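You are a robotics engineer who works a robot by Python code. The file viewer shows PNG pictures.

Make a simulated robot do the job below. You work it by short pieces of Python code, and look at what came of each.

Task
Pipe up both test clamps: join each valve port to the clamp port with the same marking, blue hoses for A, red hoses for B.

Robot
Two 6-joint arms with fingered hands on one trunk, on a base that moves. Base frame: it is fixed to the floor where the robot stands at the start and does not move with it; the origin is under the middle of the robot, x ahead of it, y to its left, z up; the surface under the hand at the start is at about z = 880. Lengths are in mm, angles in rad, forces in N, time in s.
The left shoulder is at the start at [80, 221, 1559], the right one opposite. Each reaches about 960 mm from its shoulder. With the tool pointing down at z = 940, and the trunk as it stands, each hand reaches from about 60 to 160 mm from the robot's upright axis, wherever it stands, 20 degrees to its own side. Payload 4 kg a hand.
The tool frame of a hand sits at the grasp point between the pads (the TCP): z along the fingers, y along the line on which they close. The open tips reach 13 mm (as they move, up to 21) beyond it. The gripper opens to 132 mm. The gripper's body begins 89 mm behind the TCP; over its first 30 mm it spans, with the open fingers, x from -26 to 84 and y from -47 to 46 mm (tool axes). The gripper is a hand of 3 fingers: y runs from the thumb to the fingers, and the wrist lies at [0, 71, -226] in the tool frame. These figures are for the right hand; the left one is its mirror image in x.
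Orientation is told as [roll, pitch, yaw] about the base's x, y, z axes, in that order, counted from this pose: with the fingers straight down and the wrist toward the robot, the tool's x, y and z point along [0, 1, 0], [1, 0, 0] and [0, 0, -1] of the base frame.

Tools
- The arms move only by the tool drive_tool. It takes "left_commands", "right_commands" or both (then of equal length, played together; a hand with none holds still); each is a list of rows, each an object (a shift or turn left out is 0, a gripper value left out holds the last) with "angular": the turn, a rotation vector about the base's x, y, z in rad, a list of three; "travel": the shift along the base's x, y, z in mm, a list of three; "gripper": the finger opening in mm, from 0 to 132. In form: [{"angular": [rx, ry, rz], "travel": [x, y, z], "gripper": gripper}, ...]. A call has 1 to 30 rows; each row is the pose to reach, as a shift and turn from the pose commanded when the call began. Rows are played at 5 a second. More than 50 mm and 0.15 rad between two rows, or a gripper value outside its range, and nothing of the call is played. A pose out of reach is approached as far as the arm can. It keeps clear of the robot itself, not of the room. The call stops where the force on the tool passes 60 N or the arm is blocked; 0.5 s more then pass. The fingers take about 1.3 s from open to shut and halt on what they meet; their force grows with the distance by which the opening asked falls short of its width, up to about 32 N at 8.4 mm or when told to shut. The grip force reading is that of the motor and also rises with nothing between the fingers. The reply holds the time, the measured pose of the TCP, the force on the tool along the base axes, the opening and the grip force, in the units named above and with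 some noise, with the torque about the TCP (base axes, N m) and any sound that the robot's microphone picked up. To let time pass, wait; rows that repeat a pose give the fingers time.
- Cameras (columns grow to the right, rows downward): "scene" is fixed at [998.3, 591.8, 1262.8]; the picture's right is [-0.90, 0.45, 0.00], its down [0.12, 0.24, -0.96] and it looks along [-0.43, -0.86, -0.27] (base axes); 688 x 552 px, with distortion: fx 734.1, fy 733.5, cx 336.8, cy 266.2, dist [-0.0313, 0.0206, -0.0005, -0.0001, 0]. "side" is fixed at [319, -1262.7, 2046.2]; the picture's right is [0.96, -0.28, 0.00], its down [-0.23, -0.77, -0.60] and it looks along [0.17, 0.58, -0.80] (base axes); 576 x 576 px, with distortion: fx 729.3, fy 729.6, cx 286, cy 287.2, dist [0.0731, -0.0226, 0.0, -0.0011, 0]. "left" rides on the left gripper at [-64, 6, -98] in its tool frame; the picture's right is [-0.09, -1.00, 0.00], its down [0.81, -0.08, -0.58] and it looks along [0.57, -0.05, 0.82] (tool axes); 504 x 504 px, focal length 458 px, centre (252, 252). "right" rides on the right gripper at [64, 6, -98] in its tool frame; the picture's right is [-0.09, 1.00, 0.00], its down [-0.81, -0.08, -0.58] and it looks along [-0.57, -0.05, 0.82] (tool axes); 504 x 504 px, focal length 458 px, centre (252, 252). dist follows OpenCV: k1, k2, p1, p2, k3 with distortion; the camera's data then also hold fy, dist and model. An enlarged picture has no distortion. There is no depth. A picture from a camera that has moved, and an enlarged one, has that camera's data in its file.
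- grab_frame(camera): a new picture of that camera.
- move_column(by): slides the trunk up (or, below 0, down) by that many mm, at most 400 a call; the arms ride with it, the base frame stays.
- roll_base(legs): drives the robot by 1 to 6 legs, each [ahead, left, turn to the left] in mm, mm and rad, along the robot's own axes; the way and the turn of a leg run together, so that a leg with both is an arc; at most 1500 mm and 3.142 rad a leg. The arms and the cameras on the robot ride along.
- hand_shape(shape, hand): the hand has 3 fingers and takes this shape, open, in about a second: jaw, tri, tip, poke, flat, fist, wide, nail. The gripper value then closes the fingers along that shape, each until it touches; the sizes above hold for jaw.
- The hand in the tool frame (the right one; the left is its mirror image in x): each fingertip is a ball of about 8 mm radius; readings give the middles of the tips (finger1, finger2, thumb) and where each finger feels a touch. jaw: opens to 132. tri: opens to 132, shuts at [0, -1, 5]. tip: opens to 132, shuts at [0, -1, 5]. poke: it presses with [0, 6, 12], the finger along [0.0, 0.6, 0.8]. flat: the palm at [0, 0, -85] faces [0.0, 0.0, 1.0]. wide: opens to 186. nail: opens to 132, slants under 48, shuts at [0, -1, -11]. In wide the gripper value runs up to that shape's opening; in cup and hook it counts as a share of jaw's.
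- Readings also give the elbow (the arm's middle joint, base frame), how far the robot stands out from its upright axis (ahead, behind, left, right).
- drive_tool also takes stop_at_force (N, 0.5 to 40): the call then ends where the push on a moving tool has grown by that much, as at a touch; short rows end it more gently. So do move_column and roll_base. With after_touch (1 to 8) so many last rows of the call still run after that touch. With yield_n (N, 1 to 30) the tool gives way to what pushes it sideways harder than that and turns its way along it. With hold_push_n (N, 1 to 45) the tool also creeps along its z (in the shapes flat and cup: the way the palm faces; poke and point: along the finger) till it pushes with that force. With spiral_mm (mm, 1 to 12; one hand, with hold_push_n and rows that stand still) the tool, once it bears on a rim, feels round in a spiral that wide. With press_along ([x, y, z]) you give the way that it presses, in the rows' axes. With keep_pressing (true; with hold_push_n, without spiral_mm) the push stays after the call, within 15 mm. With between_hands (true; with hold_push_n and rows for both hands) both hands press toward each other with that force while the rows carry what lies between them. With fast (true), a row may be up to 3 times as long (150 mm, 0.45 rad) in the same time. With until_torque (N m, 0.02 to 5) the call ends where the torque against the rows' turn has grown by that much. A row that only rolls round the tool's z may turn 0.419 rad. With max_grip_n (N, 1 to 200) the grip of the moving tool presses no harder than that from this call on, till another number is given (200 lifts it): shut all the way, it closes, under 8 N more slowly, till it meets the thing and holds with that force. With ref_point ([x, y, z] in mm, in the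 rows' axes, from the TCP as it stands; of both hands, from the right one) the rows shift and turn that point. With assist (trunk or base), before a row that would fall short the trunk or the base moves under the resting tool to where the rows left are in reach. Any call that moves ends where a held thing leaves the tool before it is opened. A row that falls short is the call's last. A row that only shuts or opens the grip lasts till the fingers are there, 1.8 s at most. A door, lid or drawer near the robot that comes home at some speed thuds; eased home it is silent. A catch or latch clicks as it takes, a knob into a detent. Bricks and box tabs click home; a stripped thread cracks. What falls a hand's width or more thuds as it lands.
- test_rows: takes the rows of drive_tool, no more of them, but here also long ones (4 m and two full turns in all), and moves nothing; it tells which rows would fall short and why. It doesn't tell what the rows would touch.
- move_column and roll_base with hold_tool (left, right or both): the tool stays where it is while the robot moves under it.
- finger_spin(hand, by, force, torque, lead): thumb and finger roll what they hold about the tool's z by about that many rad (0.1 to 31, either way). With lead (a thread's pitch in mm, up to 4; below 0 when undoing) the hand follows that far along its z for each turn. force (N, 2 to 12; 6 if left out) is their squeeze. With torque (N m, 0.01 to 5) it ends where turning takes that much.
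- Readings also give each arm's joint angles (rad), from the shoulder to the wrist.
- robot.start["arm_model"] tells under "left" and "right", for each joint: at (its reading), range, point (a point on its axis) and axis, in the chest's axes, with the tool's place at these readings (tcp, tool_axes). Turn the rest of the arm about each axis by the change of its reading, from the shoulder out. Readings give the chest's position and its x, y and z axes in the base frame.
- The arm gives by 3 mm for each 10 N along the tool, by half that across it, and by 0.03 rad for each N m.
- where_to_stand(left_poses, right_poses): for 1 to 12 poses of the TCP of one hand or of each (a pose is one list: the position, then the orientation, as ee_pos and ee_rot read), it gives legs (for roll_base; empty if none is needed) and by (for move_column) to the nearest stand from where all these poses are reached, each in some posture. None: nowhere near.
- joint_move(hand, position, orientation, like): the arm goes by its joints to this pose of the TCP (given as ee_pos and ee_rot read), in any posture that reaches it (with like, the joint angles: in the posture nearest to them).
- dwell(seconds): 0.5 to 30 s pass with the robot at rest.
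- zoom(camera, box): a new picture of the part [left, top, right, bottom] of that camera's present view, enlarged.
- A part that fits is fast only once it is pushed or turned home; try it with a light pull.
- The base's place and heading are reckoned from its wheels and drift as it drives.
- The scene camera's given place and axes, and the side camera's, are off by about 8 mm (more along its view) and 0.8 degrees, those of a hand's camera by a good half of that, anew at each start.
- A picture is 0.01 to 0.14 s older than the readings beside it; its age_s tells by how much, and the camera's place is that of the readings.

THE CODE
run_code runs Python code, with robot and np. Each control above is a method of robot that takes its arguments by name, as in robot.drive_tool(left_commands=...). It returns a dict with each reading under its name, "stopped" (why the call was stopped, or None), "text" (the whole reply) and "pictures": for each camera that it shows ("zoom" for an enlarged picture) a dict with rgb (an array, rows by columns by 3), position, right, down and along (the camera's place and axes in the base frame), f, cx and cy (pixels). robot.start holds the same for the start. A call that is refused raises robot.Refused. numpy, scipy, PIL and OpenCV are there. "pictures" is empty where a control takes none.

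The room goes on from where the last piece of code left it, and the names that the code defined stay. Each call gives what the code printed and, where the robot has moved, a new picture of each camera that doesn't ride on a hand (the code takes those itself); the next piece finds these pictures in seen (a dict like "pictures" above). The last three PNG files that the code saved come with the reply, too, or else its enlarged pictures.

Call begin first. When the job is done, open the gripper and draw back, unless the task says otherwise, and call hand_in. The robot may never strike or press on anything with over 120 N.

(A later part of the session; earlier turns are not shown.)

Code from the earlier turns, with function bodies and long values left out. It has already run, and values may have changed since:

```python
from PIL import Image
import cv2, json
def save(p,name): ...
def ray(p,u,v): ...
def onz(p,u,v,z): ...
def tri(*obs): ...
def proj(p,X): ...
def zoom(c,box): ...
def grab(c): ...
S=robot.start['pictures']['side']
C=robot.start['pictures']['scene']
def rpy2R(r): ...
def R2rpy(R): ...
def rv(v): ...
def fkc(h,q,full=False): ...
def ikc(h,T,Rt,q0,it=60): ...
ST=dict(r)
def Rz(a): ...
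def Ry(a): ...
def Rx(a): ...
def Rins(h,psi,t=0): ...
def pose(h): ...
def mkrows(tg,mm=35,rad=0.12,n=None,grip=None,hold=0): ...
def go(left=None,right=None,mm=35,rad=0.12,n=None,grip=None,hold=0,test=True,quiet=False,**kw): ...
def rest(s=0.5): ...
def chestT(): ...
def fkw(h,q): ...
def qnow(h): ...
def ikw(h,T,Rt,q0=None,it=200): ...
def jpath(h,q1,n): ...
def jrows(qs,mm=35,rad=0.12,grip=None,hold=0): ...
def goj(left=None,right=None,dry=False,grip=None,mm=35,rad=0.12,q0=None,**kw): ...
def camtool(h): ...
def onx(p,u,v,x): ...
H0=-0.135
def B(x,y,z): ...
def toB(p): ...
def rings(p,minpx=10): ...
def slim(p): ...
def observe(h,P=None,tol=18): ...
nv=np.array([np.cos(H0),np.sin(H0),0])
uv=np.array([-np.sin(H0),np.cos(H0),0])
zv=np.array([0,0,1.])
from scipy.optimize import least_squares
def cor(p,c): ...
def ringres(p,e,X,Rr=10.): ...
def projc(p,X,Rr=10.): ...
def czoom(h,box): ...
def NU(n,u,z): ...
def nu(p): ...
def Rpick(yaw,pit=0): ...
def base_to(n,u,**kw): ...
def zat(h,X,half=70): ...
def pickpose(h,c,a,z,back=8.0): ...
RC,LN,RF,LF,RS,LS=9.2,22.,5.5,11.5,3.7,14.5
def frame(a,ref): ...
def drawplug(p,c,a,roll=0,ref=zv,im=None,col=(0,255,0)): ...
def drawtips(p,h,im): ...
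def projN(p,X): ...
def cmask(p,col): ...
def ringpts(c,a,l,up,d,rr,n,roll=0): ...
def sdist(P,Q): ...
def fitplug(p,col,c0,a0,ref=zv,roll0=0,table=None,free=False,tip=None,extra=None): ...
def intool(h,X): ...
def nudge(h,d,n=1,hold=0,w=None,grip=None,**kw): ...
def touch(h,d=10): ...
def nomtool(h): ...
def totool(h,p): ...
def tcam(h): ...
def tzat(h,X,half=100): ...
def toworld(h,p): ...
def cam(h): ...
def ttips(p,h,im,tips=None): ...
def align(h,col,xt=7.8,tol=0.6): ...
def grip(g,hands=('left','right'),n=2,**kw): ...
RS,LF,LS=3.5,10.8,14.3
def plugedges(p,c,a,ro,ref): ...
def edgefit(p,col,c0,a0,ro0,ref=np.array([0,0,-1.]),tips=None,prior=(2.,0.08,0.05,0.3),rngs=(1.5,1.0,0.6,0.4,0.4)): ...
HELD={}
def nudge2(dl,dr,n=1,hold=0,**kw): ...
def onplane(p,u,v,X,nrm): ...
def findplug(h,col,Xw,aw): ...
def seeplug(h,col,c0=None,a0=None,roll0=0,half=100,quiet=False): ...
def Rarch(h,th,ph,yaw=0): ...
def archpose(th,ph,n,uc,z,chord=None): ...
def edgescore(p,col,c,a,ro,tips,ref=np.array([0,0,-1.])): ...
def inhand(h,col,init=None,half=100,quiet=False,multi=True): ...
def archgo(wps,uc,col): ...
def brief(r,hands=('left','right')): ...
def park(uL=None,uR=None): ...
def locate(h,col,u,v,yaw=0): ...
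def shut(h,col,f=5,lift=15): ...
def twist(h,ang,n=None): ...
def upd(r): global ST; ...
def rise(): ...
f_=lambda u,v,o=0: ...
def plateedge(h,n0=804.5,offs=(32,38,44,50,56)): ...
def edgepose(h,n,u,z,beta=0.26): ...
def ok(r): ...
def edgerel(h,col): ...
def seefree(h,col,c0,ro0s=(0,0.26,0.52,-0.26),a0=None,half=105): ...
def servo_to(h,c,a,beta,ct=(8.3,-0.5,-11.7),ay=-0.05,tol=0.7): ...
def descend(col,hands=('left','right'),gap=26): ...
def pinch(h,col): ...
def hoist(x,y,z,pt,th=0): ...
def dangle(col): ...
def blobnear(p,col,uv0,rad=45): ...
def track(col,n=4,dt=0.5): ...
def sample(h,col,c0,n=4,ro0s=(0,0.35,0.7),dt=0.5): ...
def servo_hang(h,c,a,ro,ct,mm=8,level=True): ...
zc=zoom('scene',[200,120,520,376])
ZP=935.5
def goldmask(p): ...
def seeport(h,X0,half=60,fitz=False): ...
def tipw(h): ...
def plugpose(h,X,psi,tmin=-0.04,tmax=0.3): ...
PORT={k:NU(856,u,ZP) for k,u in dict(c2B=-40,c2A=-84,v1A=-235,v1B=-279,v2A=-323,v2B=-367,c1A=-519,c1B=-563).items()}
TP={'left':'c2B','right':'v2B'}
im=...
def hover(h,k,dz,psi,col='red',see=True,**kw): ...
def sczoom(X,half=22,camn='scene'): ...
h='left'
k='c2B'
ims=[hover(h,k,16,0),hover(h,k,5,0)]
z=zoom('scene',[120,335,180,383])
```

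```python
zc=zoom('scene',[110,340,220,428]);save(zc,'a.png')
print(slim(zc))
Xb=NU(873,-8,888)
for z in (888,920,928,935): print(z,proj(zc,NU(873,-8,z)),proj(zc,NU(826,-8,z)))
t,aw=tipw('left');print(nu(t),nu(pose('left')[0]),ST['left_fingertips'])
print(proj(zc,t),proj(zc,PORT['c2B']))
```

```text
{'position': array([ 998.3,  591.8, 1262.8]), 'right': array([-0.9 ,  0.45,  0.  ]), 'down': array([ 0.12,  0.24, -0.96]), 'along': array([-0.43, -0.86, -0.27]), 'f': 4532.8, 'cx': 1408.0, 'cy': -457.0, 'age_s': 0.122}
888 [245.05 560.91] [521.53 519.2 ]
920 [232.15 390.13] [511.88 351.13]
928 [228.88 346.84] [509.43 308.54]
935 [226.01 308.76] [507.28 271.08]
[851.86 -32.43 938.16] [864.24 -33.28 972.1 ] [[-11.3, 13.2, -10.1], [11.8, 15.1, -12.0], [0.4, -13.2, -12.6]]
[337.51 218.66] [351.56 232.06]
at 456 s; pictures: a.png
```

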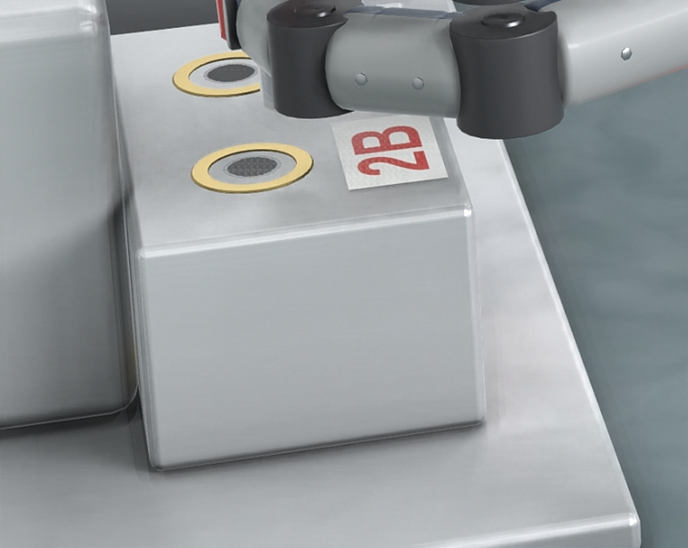

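```python
zs=zoom('side',[400,325,460,385]);
for e in rings(zs):
    pts=cv2.ellipse2Poly((int(e[0][0]*16),int(e[0][1]*16)),(int(e[1][0]*8),int(e[1][1]*8)),int(e[2]),0,360,20)/16
    for z in (928,940):
        P=np.array([onz(zs,u,v,z) for u,v in pts[:-1]]);print(z,P.mean(0),np.linalg.norm(P-P.mean(0),axis=1).mean())
zp=zoom('side',[272,328,312,368]);X=onz(zp,288,288,900)
c,a,ro,im,e=fitplug(zp,'blue',X,-uv+0.2*nv,free=True);print('plug by size',c,ro,e)
Image.fromarray(np.hstack([zs['rgb'],im])).save('a.png')
p=cam('right')
for e in rings(p):
    pts=cv2.ellipse2Poly((int(e[0][0]*16),int(e[0][1]*16)),(int(e[1][0]*8),int(e[1][1]*8)),int(e[2]),0,360,20)/16
    for z in (928,935.5):
        P=np.array([onz(p,u,v,z) for u,v in pts[:-1]]);print('right cam',z,nu(P.mean(0)),np.linalg.norm(P-P.mean(0),axis=1).mean())
```

```text
928 [ 760.46 -689.86  928.  ] 10.252945409660402
940 [ 755.73 -696.01  940.  ] 10.142915589488801
928 [ 766.41 -646.3   928.  ] 10.241008490286738
940 [ 761.61 -652.92  940.  ] 10.131106771557123
plug by size [ 534.87 -572.36  899.42] 0.1246729501141058 0.17252438170713147
right cam 928 [ 858.5  -314.96  928.  ] 10.453516029080967
right cam 935.5 [ 852.71 -318.25  935.5 ] 9.875487969143556
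right cam 928 [ 859.1  -359.85  928.  ] 10.45445861605615
right cam 935.5 [ 853.29 -360.66  935.5 ] 9.876378435691581
right cam 928 [ 960.1  -231.53  928.  ] 5.022788154537672
right cam 935.5 [ 948.7  -239.44  935.5 ] 4.745052655365236
at 456 s; pictures: a.png
```

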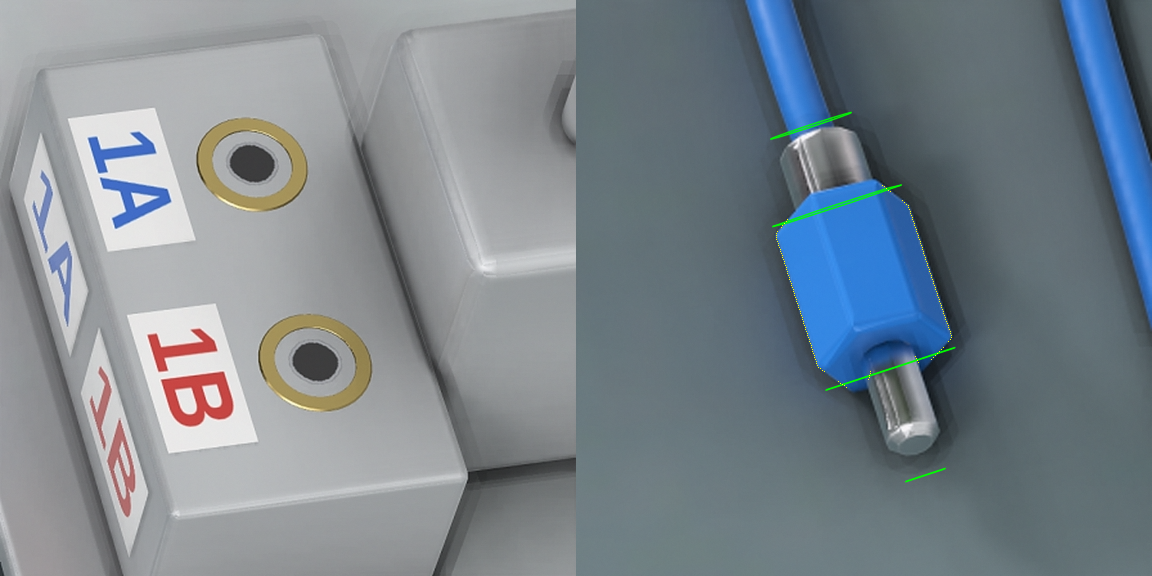

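```python
ZP=928.3
def seeport(h,X0,half=60,RM=9.15):
    T,Rr=pose(h);p=toworld(h,tzat(h,Rr.T@(X0-T),half));m=goldmask(p);v,u=np.nonzero(m)
    D=np.array(p['along'])+np.outer((u-p['cx'])/p['f'],p['right'])+np.outer((v-p['cy'])/p['f'],p['down'])
    P=(p['position']+D*((X0[2]-p['position'][2])/D[:,2])[:,None])[:,:2]
    best=None
    for dx in np.arange(-14,14.1,1.):
        for dy in np.arange(-14,14.1,1.):
            n=(np.abs(np.linalg.norm(P[::4]-X0[:2]-[dx,dy],axis=1)-RM)<1.4).sum()
            if best is None or n>best[0]:best=(n,X0[:2]+[dx,dy])
    cc=best[1]
    for w in (2.5,2.0,2.0):
        k=np.abs(np.linalg.norm(P-cc,axis=1)-RM)<w
        s=least_squares(lambda x:np.linalg.norm(P[k]-x[:2],axis=1)-x[2],np.r_[cc,RM]);cc=s.x[:2]
    ang=np.arctan2(*(P[k]-cc).T[::-1]);cov=len(set((ang//0.2).astype(int)))/32
    X=np.r_[cc,X0[2]];im=p['rgb'].copy()
    for rr in (7.8,10.5): cv2.polylines(im,[(projN(p,[X+[rr*np.cos(t),rr*np.sin(t),0] for t in np.linspace(0,6.28,50)])*16).astype(np.int32)],True,(0,255,0),1,cv2.LINE_AA,4)
    # height from the ring's apparent size (free of the noise in the pose reading)
    Xs=p['position']+(X-p['position'])*RM/s.x[2]
    return X,s.x[2],cov,im
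for kk in PORT: PORT[kk]=PORT[kk]*[1,1,0]+[0,0,ZP]
PORT['c2B']+=NU(7,0,0);PORT['v2B']+=NU(6,0,0)
ims=[hover(h,k,9,0),hover(h,k,3,0)]
save(zoom('scene',[120,335,180,383]),'b.png')
Image.fromarray(np.hstack(ims)).save('a.png')
```

```text
left port [856.4  -32.71 928.3 ] r 9.38 cov 0.91 tip-port [-0.92  0.26 10.98] axis [-0.011, 0.004, -1.0] held [  8.81   0.73 -11.96] [0.999, -0.041, -0.007]
left port [856.91 -33.02 928.3 ] r 9.37 cov 0.91 tip-port [-0.79  0.78  3.18] axis [0.0, -0.002, -1.0] held [  8.66   0.7  -12.12] [0.999, -0.039, -0.007]
at 458 s; pictures: scene, side, b.png, a.png
```

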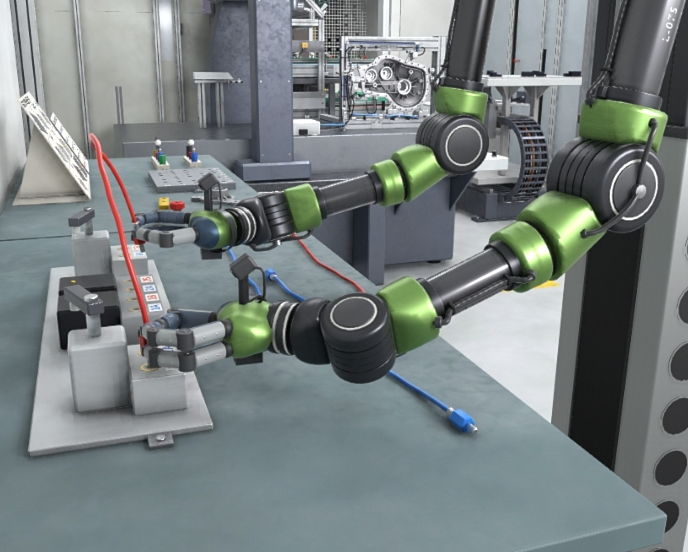

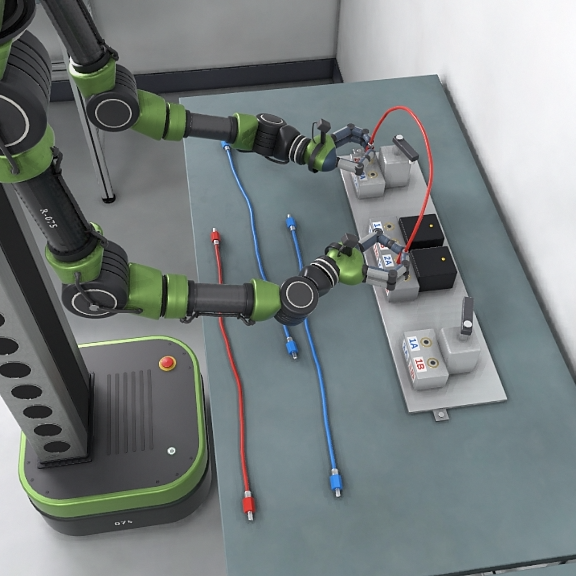

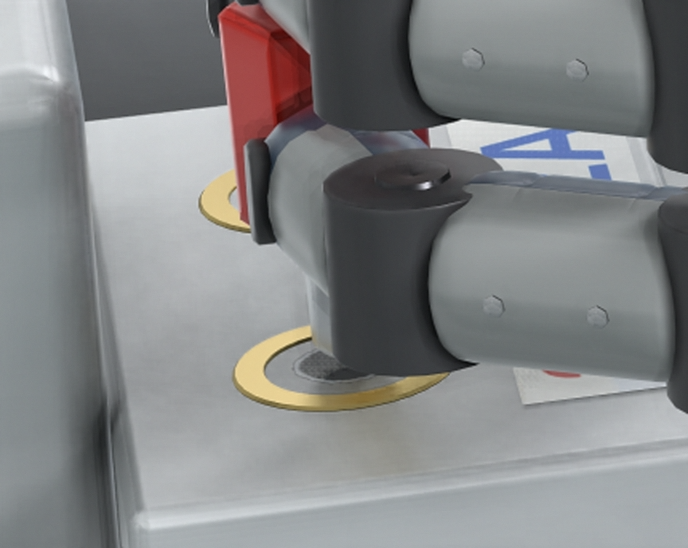

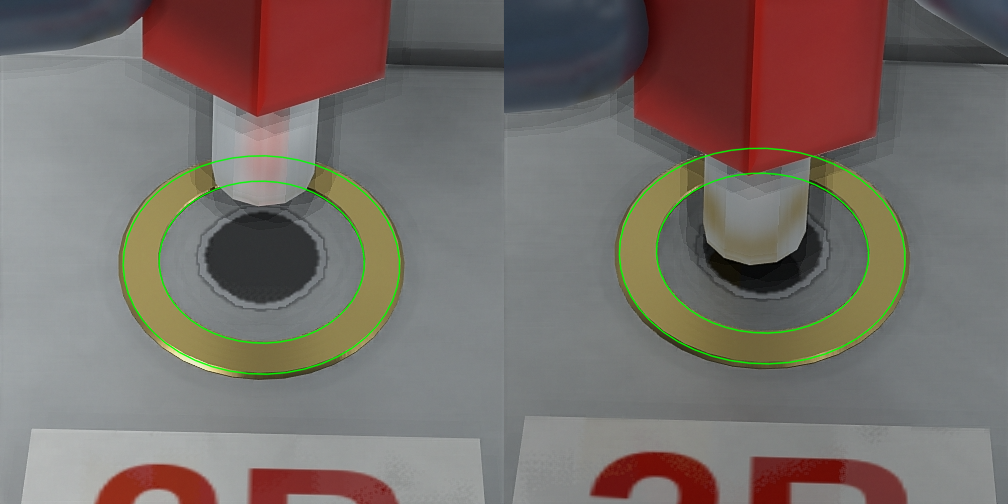

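```python
def depth(h,k,col='red'):
    im=inhand(h,col,multi=False,quiet=True);t,aw=tipw(h)
    print(h,'tip-port',nu(t-PORT[k]),'axis',np.round(nu(aw),3).tolist(),'held',HELD[h][0],np.round(HELD[h][1],3).tolist(),'roll %.2f'%HELD[h][2],'gap',ST[h+'_finger_gap'],'F',nu(np.array(ST.get(h+'_mean force',ST[h+'_contact_force']))));return im
nudge(h,NU(0.5,-0.6,-1),n=1,hold=1)
r=nudge(h,[0,0,-18],n=15,stop_at_force=4);brief(r,(h,));print(r.get(h+'_touch'))
im=depth(h,k)
Image.fromarray(np.hstack([im,cv2.resize(zoom('scene',[120,335,180,383])['rgb'],(630,504))])).save('a.png')
```

```text
t=461 stopped=stopped in row 7 (left hand): the force on the tool changed by as much as was asked; the commanded pose now lies on the row's line, as far along as the tool got
 left nu [868.53 -35.12 959.8 ] F(nu) [ 0.19  0.83 -0.3 ] gap 10.7 gf 11.8
[[-11.6, 7.5, -10.1], [11.8, 8.9, -11.4], [0.3, -7.0, -11.9]]
left tip-port [-0.35 -0.21 -2.36] axis [0.004, 0.022, -1.0] held [  8.54   0.97 -12.13] [1.0, -0.017, -0.002] roll 0.46 gap 10.7 F [ 0.19  0.83 -0.3 ]
at 461 s; pictures: scene, side, a.png
```

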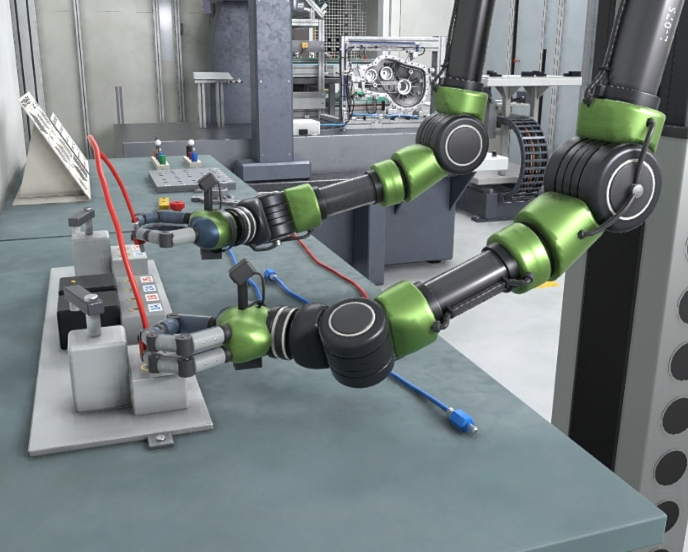

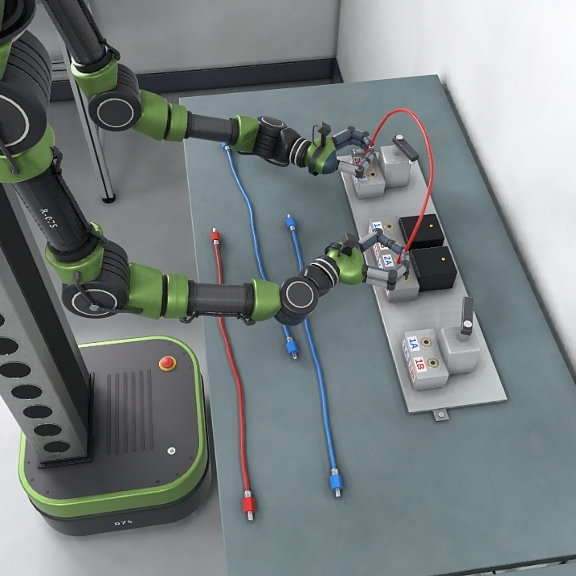

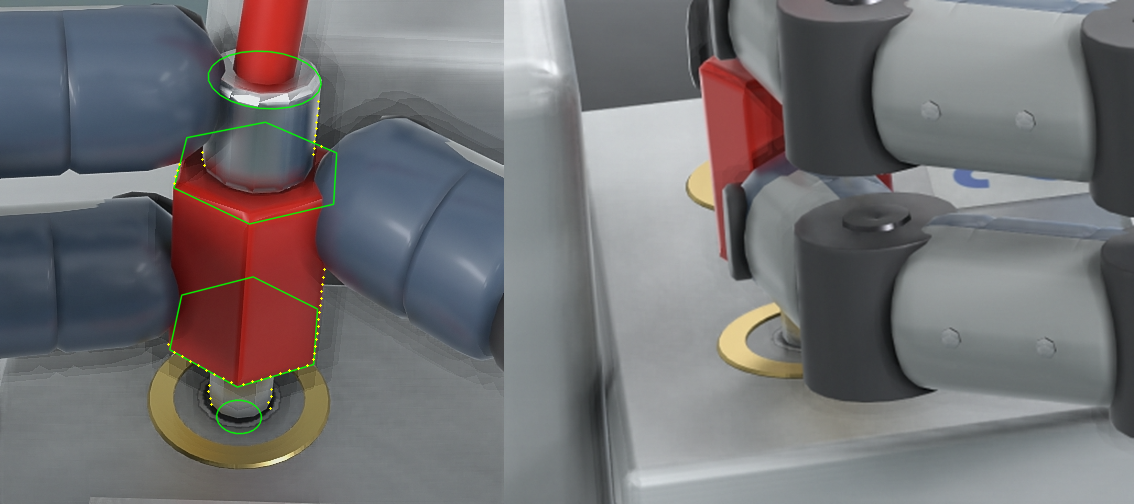

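```python
nudge(h,NU(0,0.5,0),n=1,hold=1)
grip(0,(h,),n=3,max_grip_n=20)
ims=[]
for f in (6,12):
    r=upd(robot.drive_tool(**{h+'_commands':[{}]*8},hold_push_n=f,press_along=[0,0,-1]));brief(r,(h,))
    ims.append(depth(h,k))
Image.fromarray(np.hstack(ims+[cv2.resize(zoom('scene',[120,335,180,383])['rgb'],(630,504))])).save('a.png')
```

```text
t=464 stopped=None
 left nu [868.89 -34.77 955.  ] F(nu) [0.29 0.07 3.16] gap 10.7 gf 19.8
left tip-port [ 0.08  0.19 -6.93] axis [0.015, 0.013, -1.0] held [  8.25   1.26 -12.36] [1.0, -0.022, 0.005] roll 0.43 gap 10.7 F [0.29 0.07 3.16]
t=466 stopped=None
 left nu [868.41 -34.23 952.4 ] F(nu) [ 0.06 -0.01  9.36] gap 11.1 gf 19.9
left tip-port [-0.59  1.18 -9.2 ] axis [0.01, 0.024, -1.0] held [  7.94   1.43 -12.44] [1.0, -0.015, 0.0] roll 0.42 gap 11.1 F [ 0.06 -0.01  9.36]
at 466 s; pictures: scene, side, a.png
```

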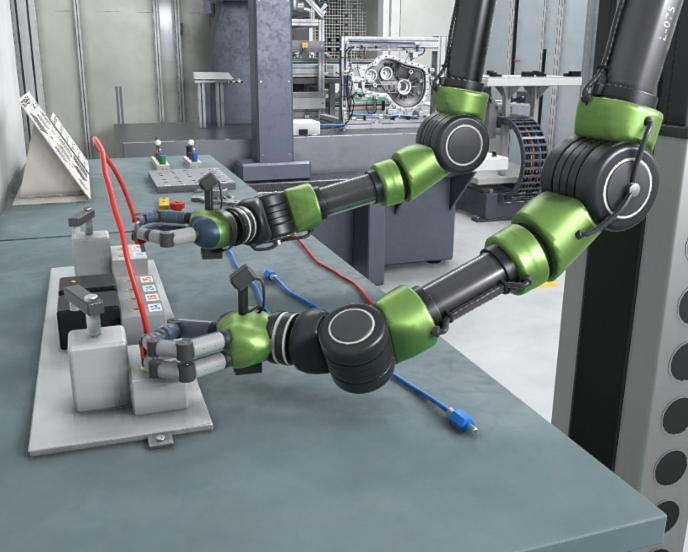

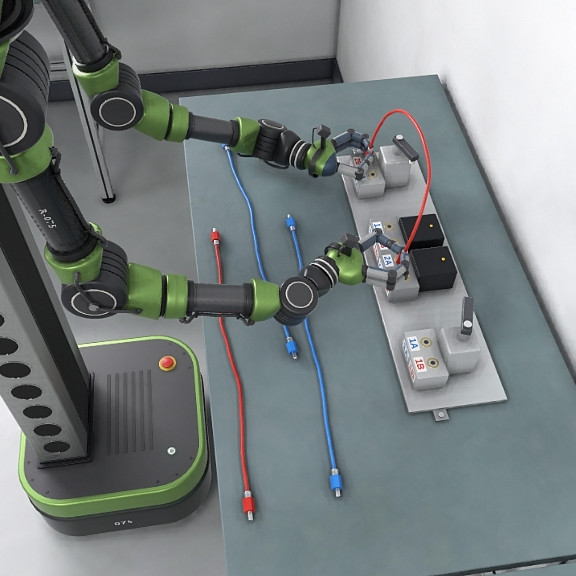

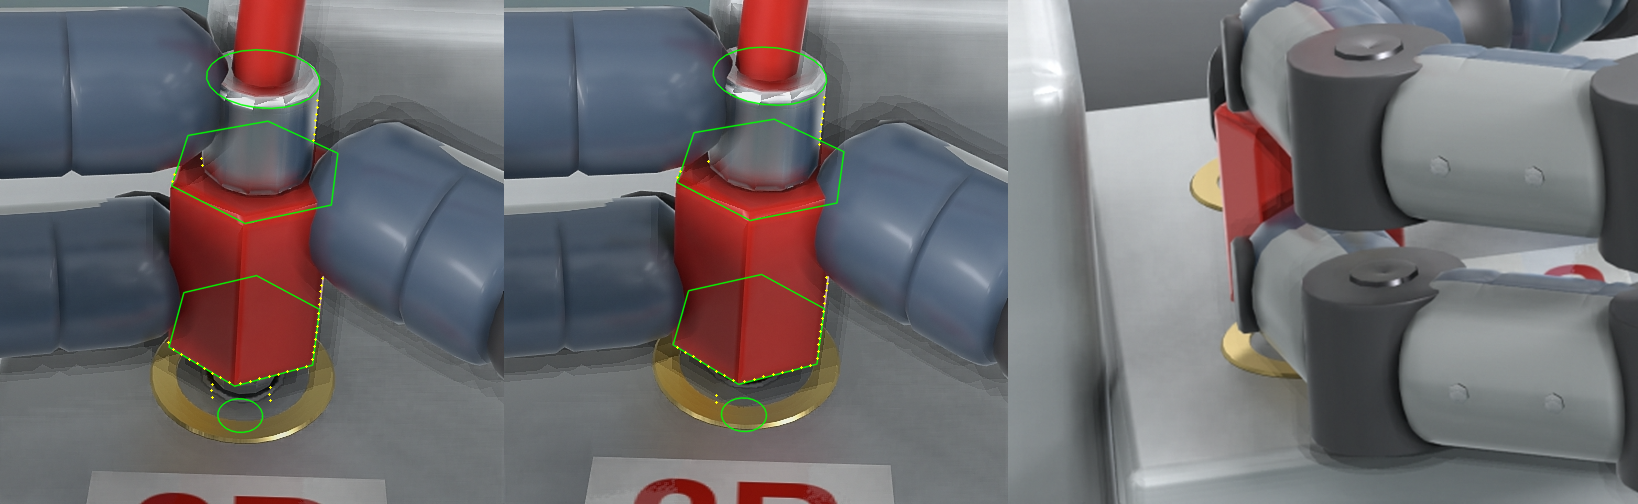

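```python
ims=[]
for f in (16,22):
    r=upd(robot.drive_tool(**{h+'_commands':[{}]*8},hold_push_n=f,press_along=[0,0,-1]));brief(r,(h,));print(r.get(h+'_touch'))
    ims.append(depth(h,k))
    if 'click' in r['text']: print(r['text']);break
Image.fromarray(np.hstack(ims+[cv2.resize(zoom('scene',[120,335,180,383])['rgb'],(630,504))])).save('a.png')
```

```text
t=468 stopped=None
 left nu [868.25 -33.04 948.  ] F(nu) [-0.28  0.12 11.74] gap 11.2 gf 19.8
  ! heard: snap
[[-12.6, 7.4, -10.9], [11.7, 10.6, -11.5], [0.0, -6.3, -12.4]]
left tip-port [ -1.     2.24 -13.25] axis [0.004, 0.019, -1.0] held [  7.52   1.47 -12.56] [1.0, -0.018, -0.011] roll 0.42 gap 11.2 F [-0.28  0.12 11.74]
t=470 stopped=None
 left nu [868.46 -33.12 947.6 ] F(nu) [-2.47  0.75 20.28] gap 11.1 gf 20.2
[[-12.3, 7.8, -11.4], [11.8, 11.6, -11.9], [-0.8, -6.0, -13.6]]
left tip-port [ -1.07   2.25 -13.43] axis [-0.01, 0.017, -1.0] held [  7.31   1.59 -12.48] [0.999, -0.021, -0.025] roll 0.44 gap 11.1 F [-2.47  0.75 20.28]
at 470 s; pictures: scene, side, a.png
```

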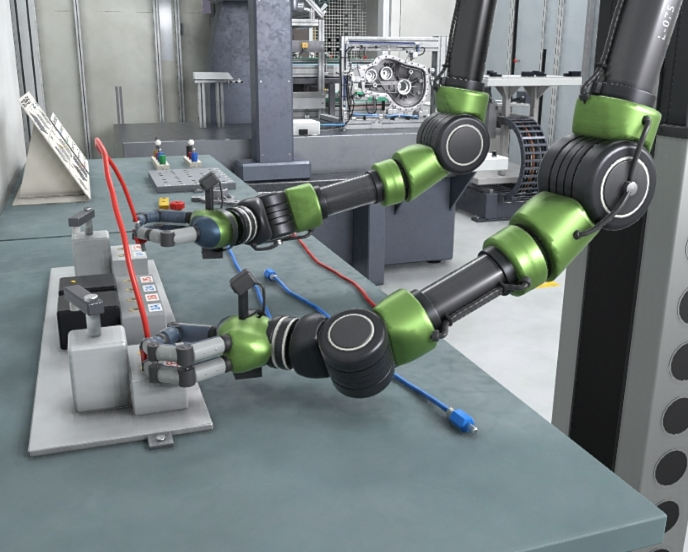

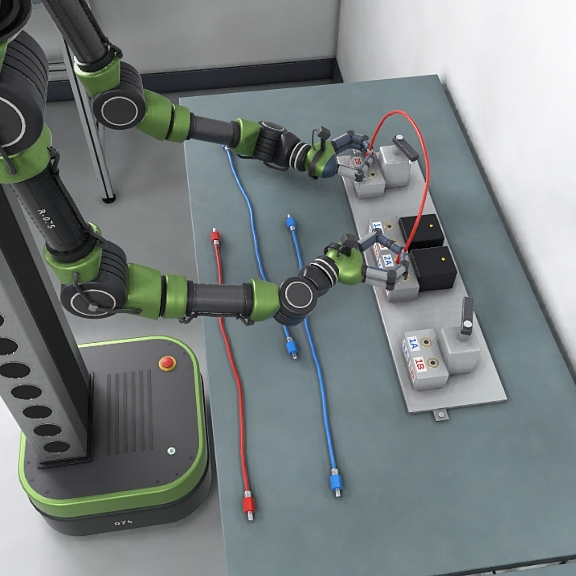

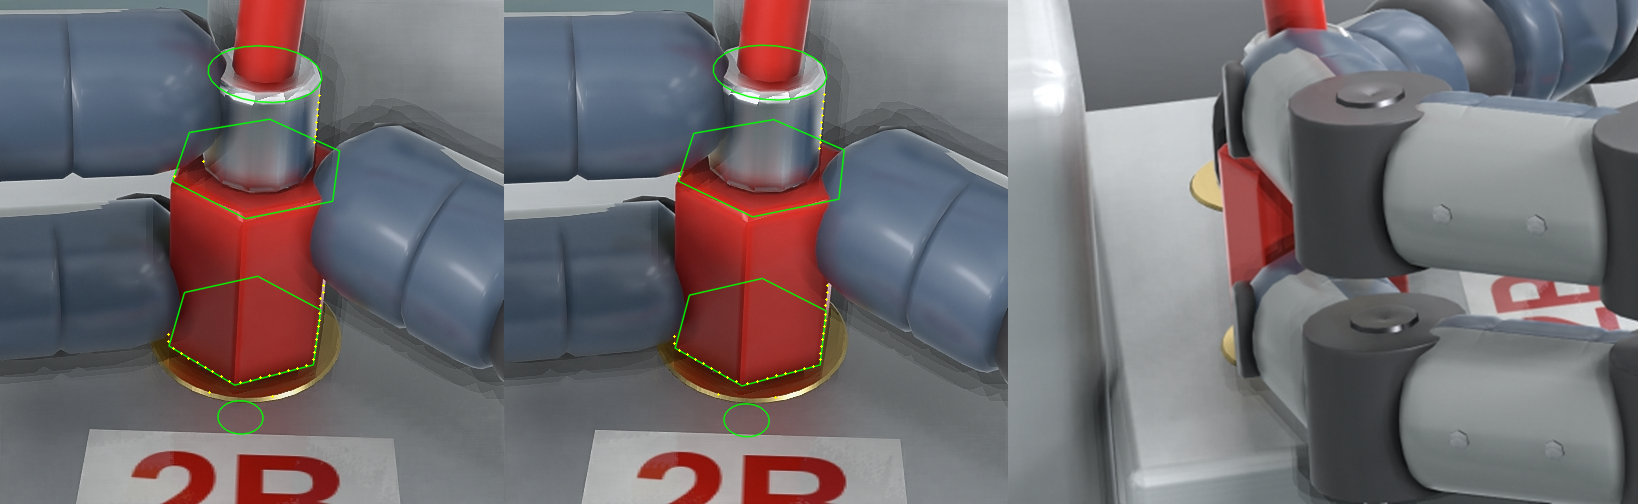

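```python
def push(h,f,n=6,d=(0,0,-1)):
    r=upd(robot.drive_tool(**{h+'_commands':[{}]*n},hold_push_n=f,press_along=list(d)));brief(r,(h,));return r
push(h,2,4);push(h,6,7,(0,0,1));im=depth(h,k);push(h,1,4)
r=grip(22,(h,),n=3);brief(r,(h,))
T,Rr=pose(h);r=nudge(h,-Rr[:,2]*14+[0,0,3],n=4,stop_at_force=4);r=nudge(h,-Rr[:,2]*30+[0,0,15],n=3,hold=1);brief(r,(h,))
Image.fromarray(np.hstack([im,grab(h)['rgb'],cv2.resize(zoom('scene',[110,315,190,379])['rgb'],(630,504))])).save('a.png')
```

```text
t=471 stopped=None
 left nu [868.04 -32.97 948.5 ] F(nu) [-0.43  0.49  9.61] gap 11.1 gf 20.4
t=472 stopped=None
 left nu [869.85 -34.44 952.2 ] F(nu) [ 0.94 -0.74 -6.96] gap 11.1 gf 20.2
left tip-port [  0.78   0.57 -10.08] axis [0.012, 0.009, -1.0] held [  8.56   1.39 -12.58] [1.0, -0.027, -0.003] roll 0.39 gap 11.1 F [ 0.94 -0.74 -6.96]
t=473 stopped=None
 left nu [868.98 -35.47 951.7 ] F(nu) [0.36 0.05 1.92] gap 11.1 gf 20.4
t=475 stopped=None
 left nu [869.03 -35.06 951.8 ] F(nu) [ 0.07 -0.26  0.19] gap 23.4 gf 0.2
t=478 stopped=None
 left nu [823.78 -35.55 967.7 ] F(nu) [0.37 0.96 1.1 ] gap 23.4 gf 0.1
at 477 s; pictures: scene, side, a.png
```

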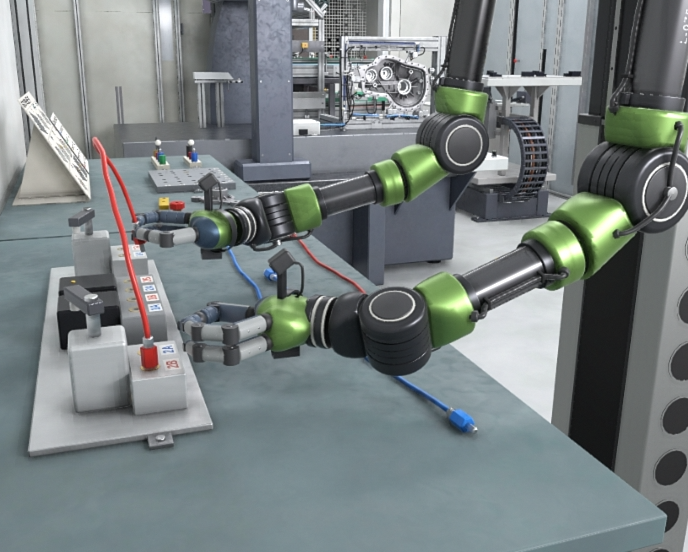

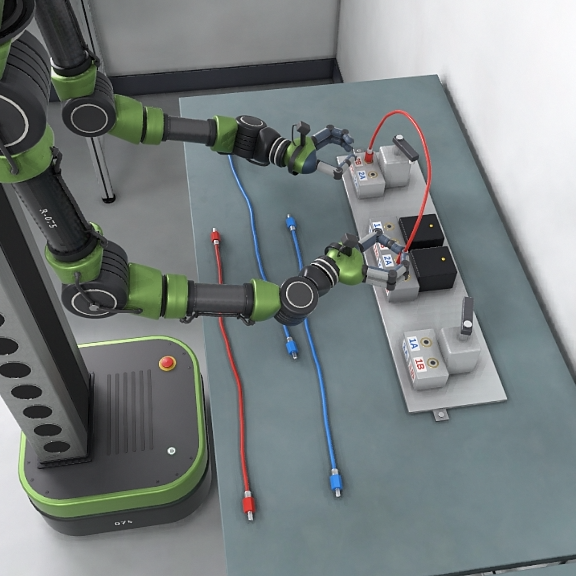

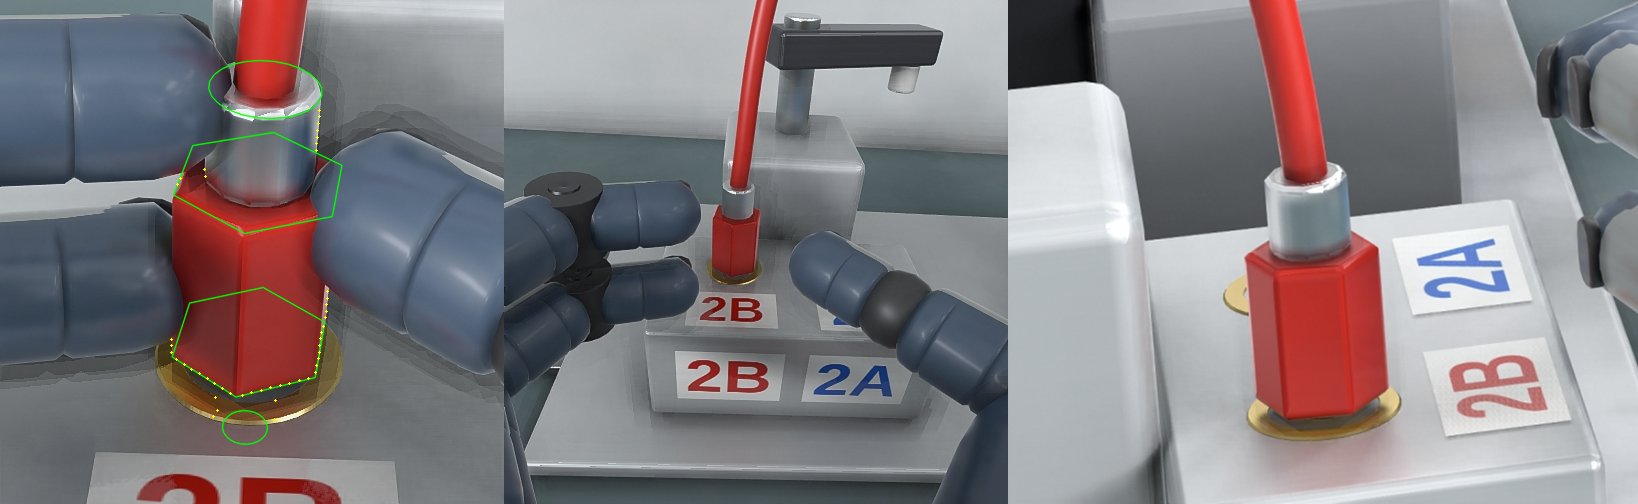

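```python
T,Rr=pose(h);c,a,ro,im=seefree(h,'red',Rr.T@(PORT[k]+[0,0,14]-T),ro0s=(0.5,0.2),a0=np.array([1.,0,0]))
ct=servo_hang(h,c,a,ro,(9,0,5))
c,a,ro,im=seefree(h,'red',ct,ro0s=(0.5,),a0=np.array([1.,0,0]))
ct=servo_hang(h,c,a,ro,(9.3,0,-11.5),mm=4)
c,a,ro,im=seefree(h,'red',ct,ro0s=(0.5,),a0=np.array([1.,0,0]));HELD[h]=(c,a,0.5)
grip(0,(h,),n=4,max_grip_n=20);depth(h,k)
for f in (3,8,16): push(h,f,6);im=depth(h,k)
push(h,1,8);depth(h,k)
r=grip(22,(h,),n=3)
T,Rr=pose(h);r=nudge(h,-Rr[:,2]*14+[0,0,3],n=4,stop_at_force=4);r=nudge(h,-Rr[:,2]*30+[0,0,15],n=3,hold=1);brief(r,(h,))
Image.fromarray(np.hstack([im,cv2.resize(zoom('scene',[110,315,190,379])['rgb'],(630,504))])).save('a.png')
```

```text
left free plug tool [24.66  1.87 33.2 ] [0.999, -0.028, 0.034] roll 0.38 err 0.05 score 4715 | nu [857.17 -32.93 943.37] [0.042, 0.007, -0.999]
left free plug tool [10.   -2.08  4.7 ] [0.999, -0.025, 0.034] roll -0.48 err 0.06 score 4653 | nu [858.06 -32.8  941.48] [0.045, 0.004, -0.999]
left free plug tool [  7.66   0.93 -11.7 ] [0.999, -0.027, 0.044] roll -0.51 err 0.05 score 4465 | nu [856.79 -33.17 941.98] [0.052, -0.002, -0.999]
left tip-port [ -0.1    0.41 -11.35] axis [0.037, 0.009, -0.999] held [  7.6    1.23 -13.08] [0.999, -0.019, 0.027] roll 0.51 gap 10.9 F [ 0.45  0.06 -0.18]
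t=483 stopped=None
 left nu [868.64 -35.92 949.7 ] F(nu) [-0.14 -0.21  3.18] gap 10.8 gf 20.1
left tip-port [ -0.35   0.54 -11.24] axis [0.032, 0.006, -0.999] held [  7.27   1.15 -13.27] [1.0, -0.023, 0.021] roll 0.51 gap 10.8 F [-0.14 -0.21  3.18]
t=485 stopped=None
 left nu [868.31 -35.76 950.7 ] F(nu) [-0.13 -0.09  6.69] gap 10.9 gf 20.2
left tip-port [ -0.68   1.02 -10.06] axis [0.024, 0.017, -1.0] held [  7.04   1.22 -13.14] [1.0, -0.019, 0.007] roll 0.49 gap 10.9 F [-0.13 -0.09  6.69]
t=486 stopped=None
 left nu [869.66 -36.79 948.4 ] F(nu) [-0.8  -0.28 12.3 ] gap 11.0 gf 20.4
left tip-port [  1.04  -0.52 -12.31] axis [0.024, 0.003, -1.0] held [  6.97   1.07 -12.76] [0.999, -0.034, 0.009] roll 0.46 gap 11.0 F [-0.8  -0.28 12.3 ]
t=488 stopped=None
 left nu [868.64 -35.92 948.5 ] F(nu) [ 0.64 -0.47  3.71] gap 10.9 gf 20.4
left tip-port [ -0.48   0.41 -12.42] axis [0.02, 0.004, -1.0] held [  7.22   1.1  -13.13] [1.0, -0.03, 0.008] roll 0.48 gap 10.9 F [ 0.64 -0.47  3.71]
t=492 stopped=None
 left nu [822.94 -30.82 964.2 ] F(nu) [-0.54  1.04 -0.6 ] gap 22.1 gf 0.1
at 492 s; pictures: scene, side, a.png
```

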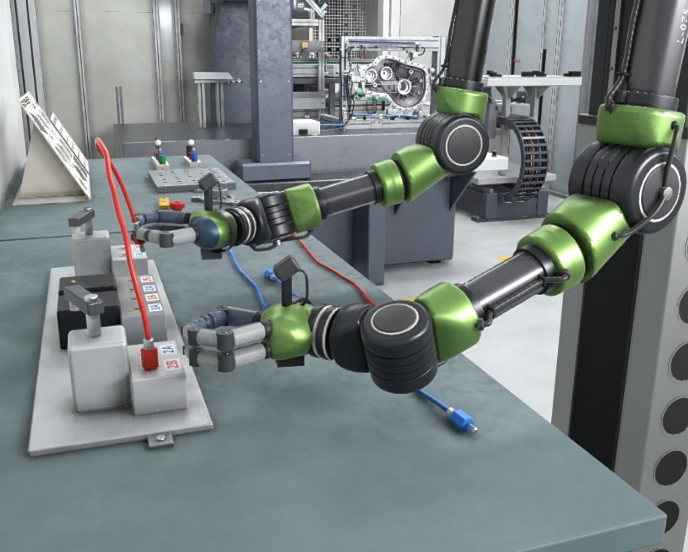

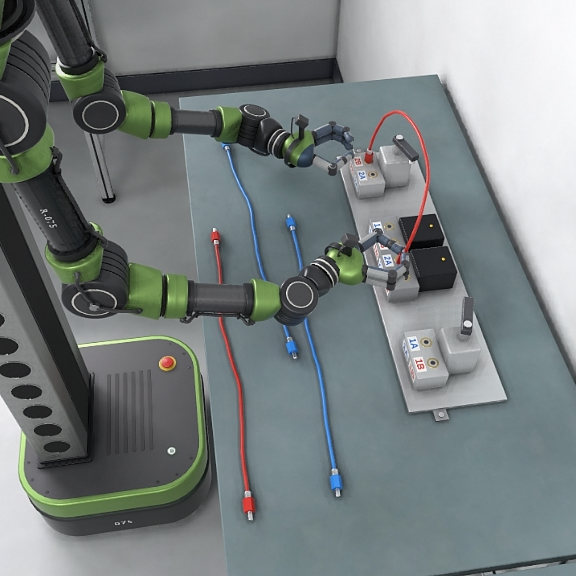

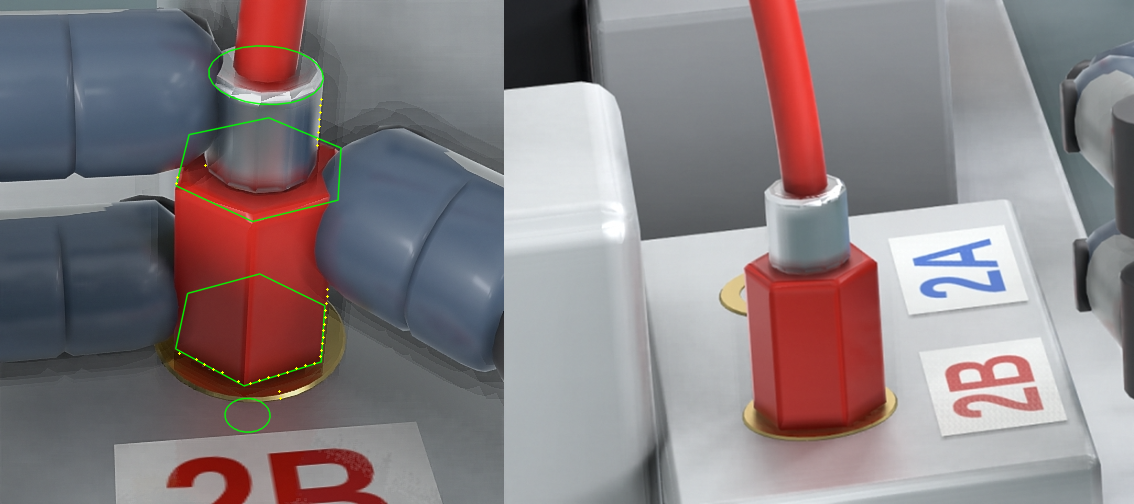

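```python
HELD.pop('left',None)
nudge('left',NU(-40,0,40),n=3)
h='right';k='v2B'
inhand(h,'red')
ims=[hover(h,k,14,0,tmin=-0.06),hover(h,k,4,0,tmin=-0.06)]
Image.fromarray(np.hstack(ims+[inhand(h,'red')])).save('a.png')
save(zoom('scene',[105,235,185,299]),'b.png')
```

```text
right held [ -8.09   0.91 -13.82] [-0.975, -0.007, -0.22] roll 0.70 err 0.08 score 3911 tip [-32.77   0.73 -19.39] gap 10.0
right port [ 860.74 -360.79  928.3 ] r 9.37 cov 1.00 tip-port [-1.68  0.4  16.27] axis [-0.187, 0.017, -0.982] held [ -8.05   1.12 -13.82] [-0.969, -0.023, -0.246]
right port [ 859.63 -360.59  928.3 ] r 9.26 cov 0.91 tip-port [ 0.43 -0.33  2.9 ] axis [-0.19, -0.015, -0.982] held [ -7.89   0.92 -13.98] [-0.969, -0.005, -0.247]
right held [ -8.03   0.91 -13.86] [-0.968, -0.006, -0.251] roll 0.71 err 0.07 score 4038 tip [-32.52   0.77 -20.21] gap 10.0
at 496 s; pictures: scene, side, a.png, b.png
```

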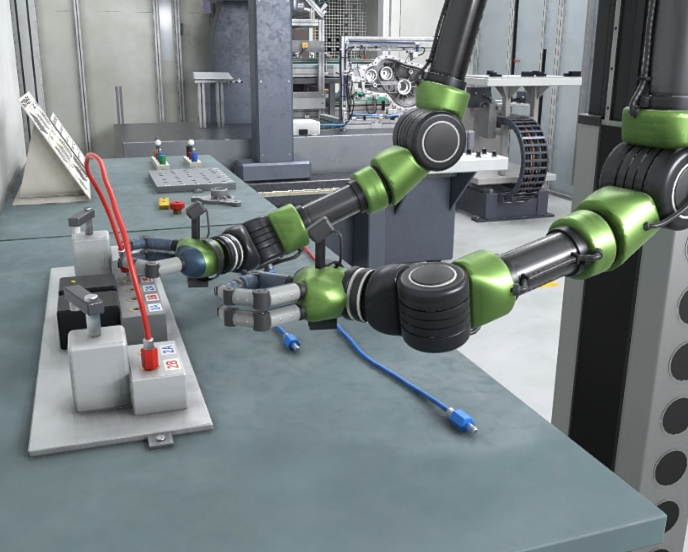

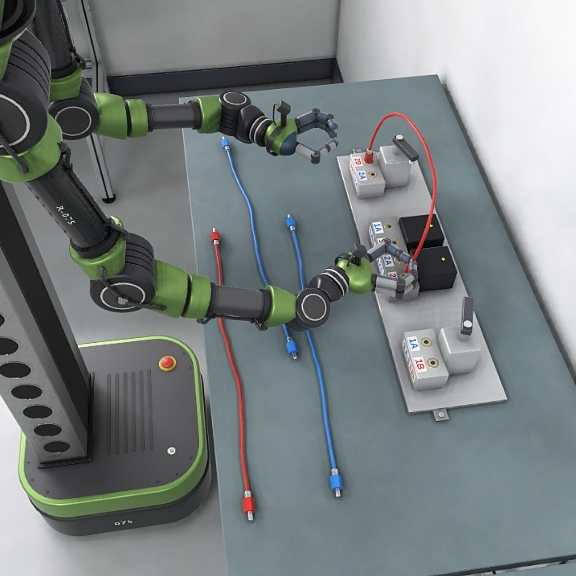

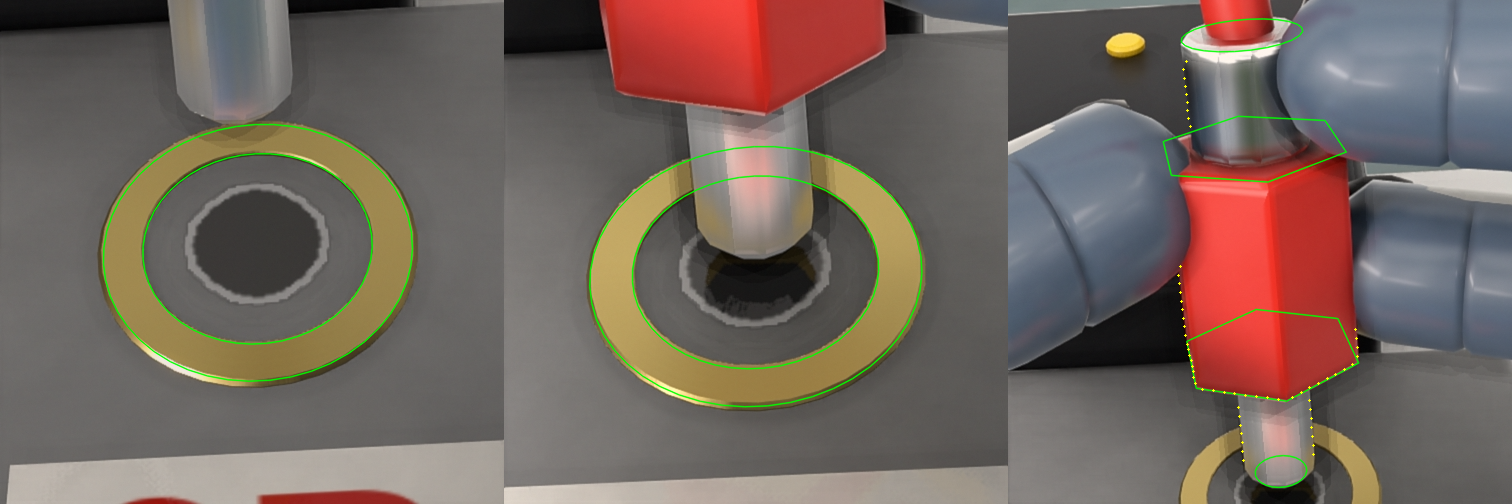

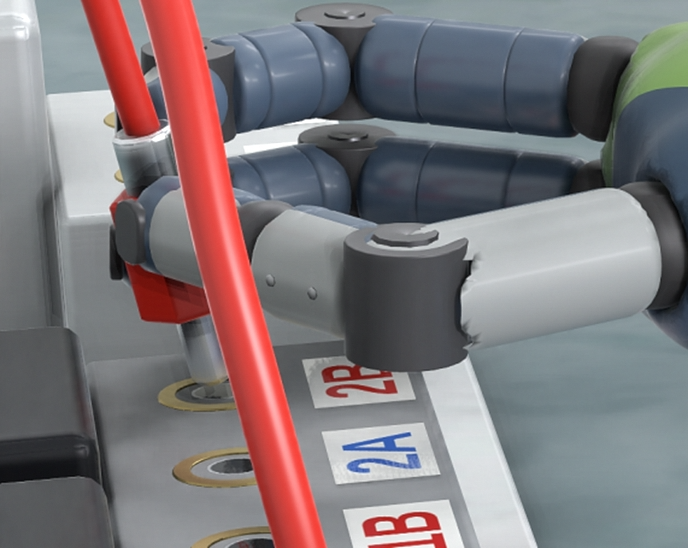

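```python
r=nudge(h,NU(-0.6,0.2,-7),n=7,stop_at_force=2);brief(r,(h,));ims=[depth(h,k)]
for i in range(3):
    t,aw=tipw(h)
    if abs(nu(aw)[0])<0.04 or t[2]-ZP>-0.3: break
    r=upd(robot.drive_tool(right_commands=[{'travel':NU(-1.1*(j+1),0,0).tolist()} for j in range(2)]+[{'travel':NU(-2.2,0,0).tolist()}]*2,hold_push_n=2.5,press_along=[0,0,-1]));brief(r,(h,))
    c,a,ro=HELD[h];HELD[h]=(c+[0,0,0.4],a+[0,0,0.05],ro)
    ims.append(depth(h,k))
Image.fromarray(np.hstack(ims[-3:])).save('a.png')
save(zoom('scene',[105,235,185,299]),'b.png')
```

```text
t=498 stopped=stopped in row 6 (right hand): the force on the tool changed by as much as was asked; the commanded pose now lies on the row's line, as far along as the tool got
 right nu [ 878.17 -359.48  959.3 ] F(nu) [-0.06 -0.31  0.9 ] gap 10.4 gf 12.3
right tip-port [ 0.03 -0.19 -2.63] axis [-0.205, -0.011, -0.979] held [ -8.13   0.86 -13.8 ] [-0.966, -0.009, -0.26] roll 0.71 gap 10.4 F [-0.06 -0.31  0.9 ]
t=499 stopped=None
 right nu [ 876.39 -358.21  959.9 ] F(nu) [ 1.1  -0.42  1.79] gap 10.4 gf 12.2
right tip-port [-0.07  1.01 -2.22] axis [-0.156, -0.014, -0.988] held [ -8.09   0.85 -13.37] [-0.977, -0.005, -0.213] roll 0.69 gap 10.4 F [ 1.1  -0.42  1.79]
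t=500 stopped=None
 right nu [ 875.51 -358.43  958.6 ] F(nu) [ 1.72 -0.14  1.88] gap 10.4 gf 12.1
right tip-port [ 0.44  0.93 -3.43] axis [-0.113, -0.011, -0.994] held [ -7.87   0.8  -13.07] [-0.985, -0.009, -0.17] roll 0.68 gap 10.4 F [ 1.72 -0.14  1.88]
t=502 stopped=None
 right nu [ 872.22 -358.77  960.7 ] F(nu) [3.2  0.62 2.25] gap 10.4 gf 12.6
right tip-port [-0.79  0.6  -1.31] axis [-0.055, -0.015, -0.998] held [ -7.76   0.69 -12.46] [-0.994, -0.005, -0.113] roll 0.69 gap 10.4 F [3.2  0.62 2.25]
at 502 s; pictures: scene, side, a.png, b.png
```

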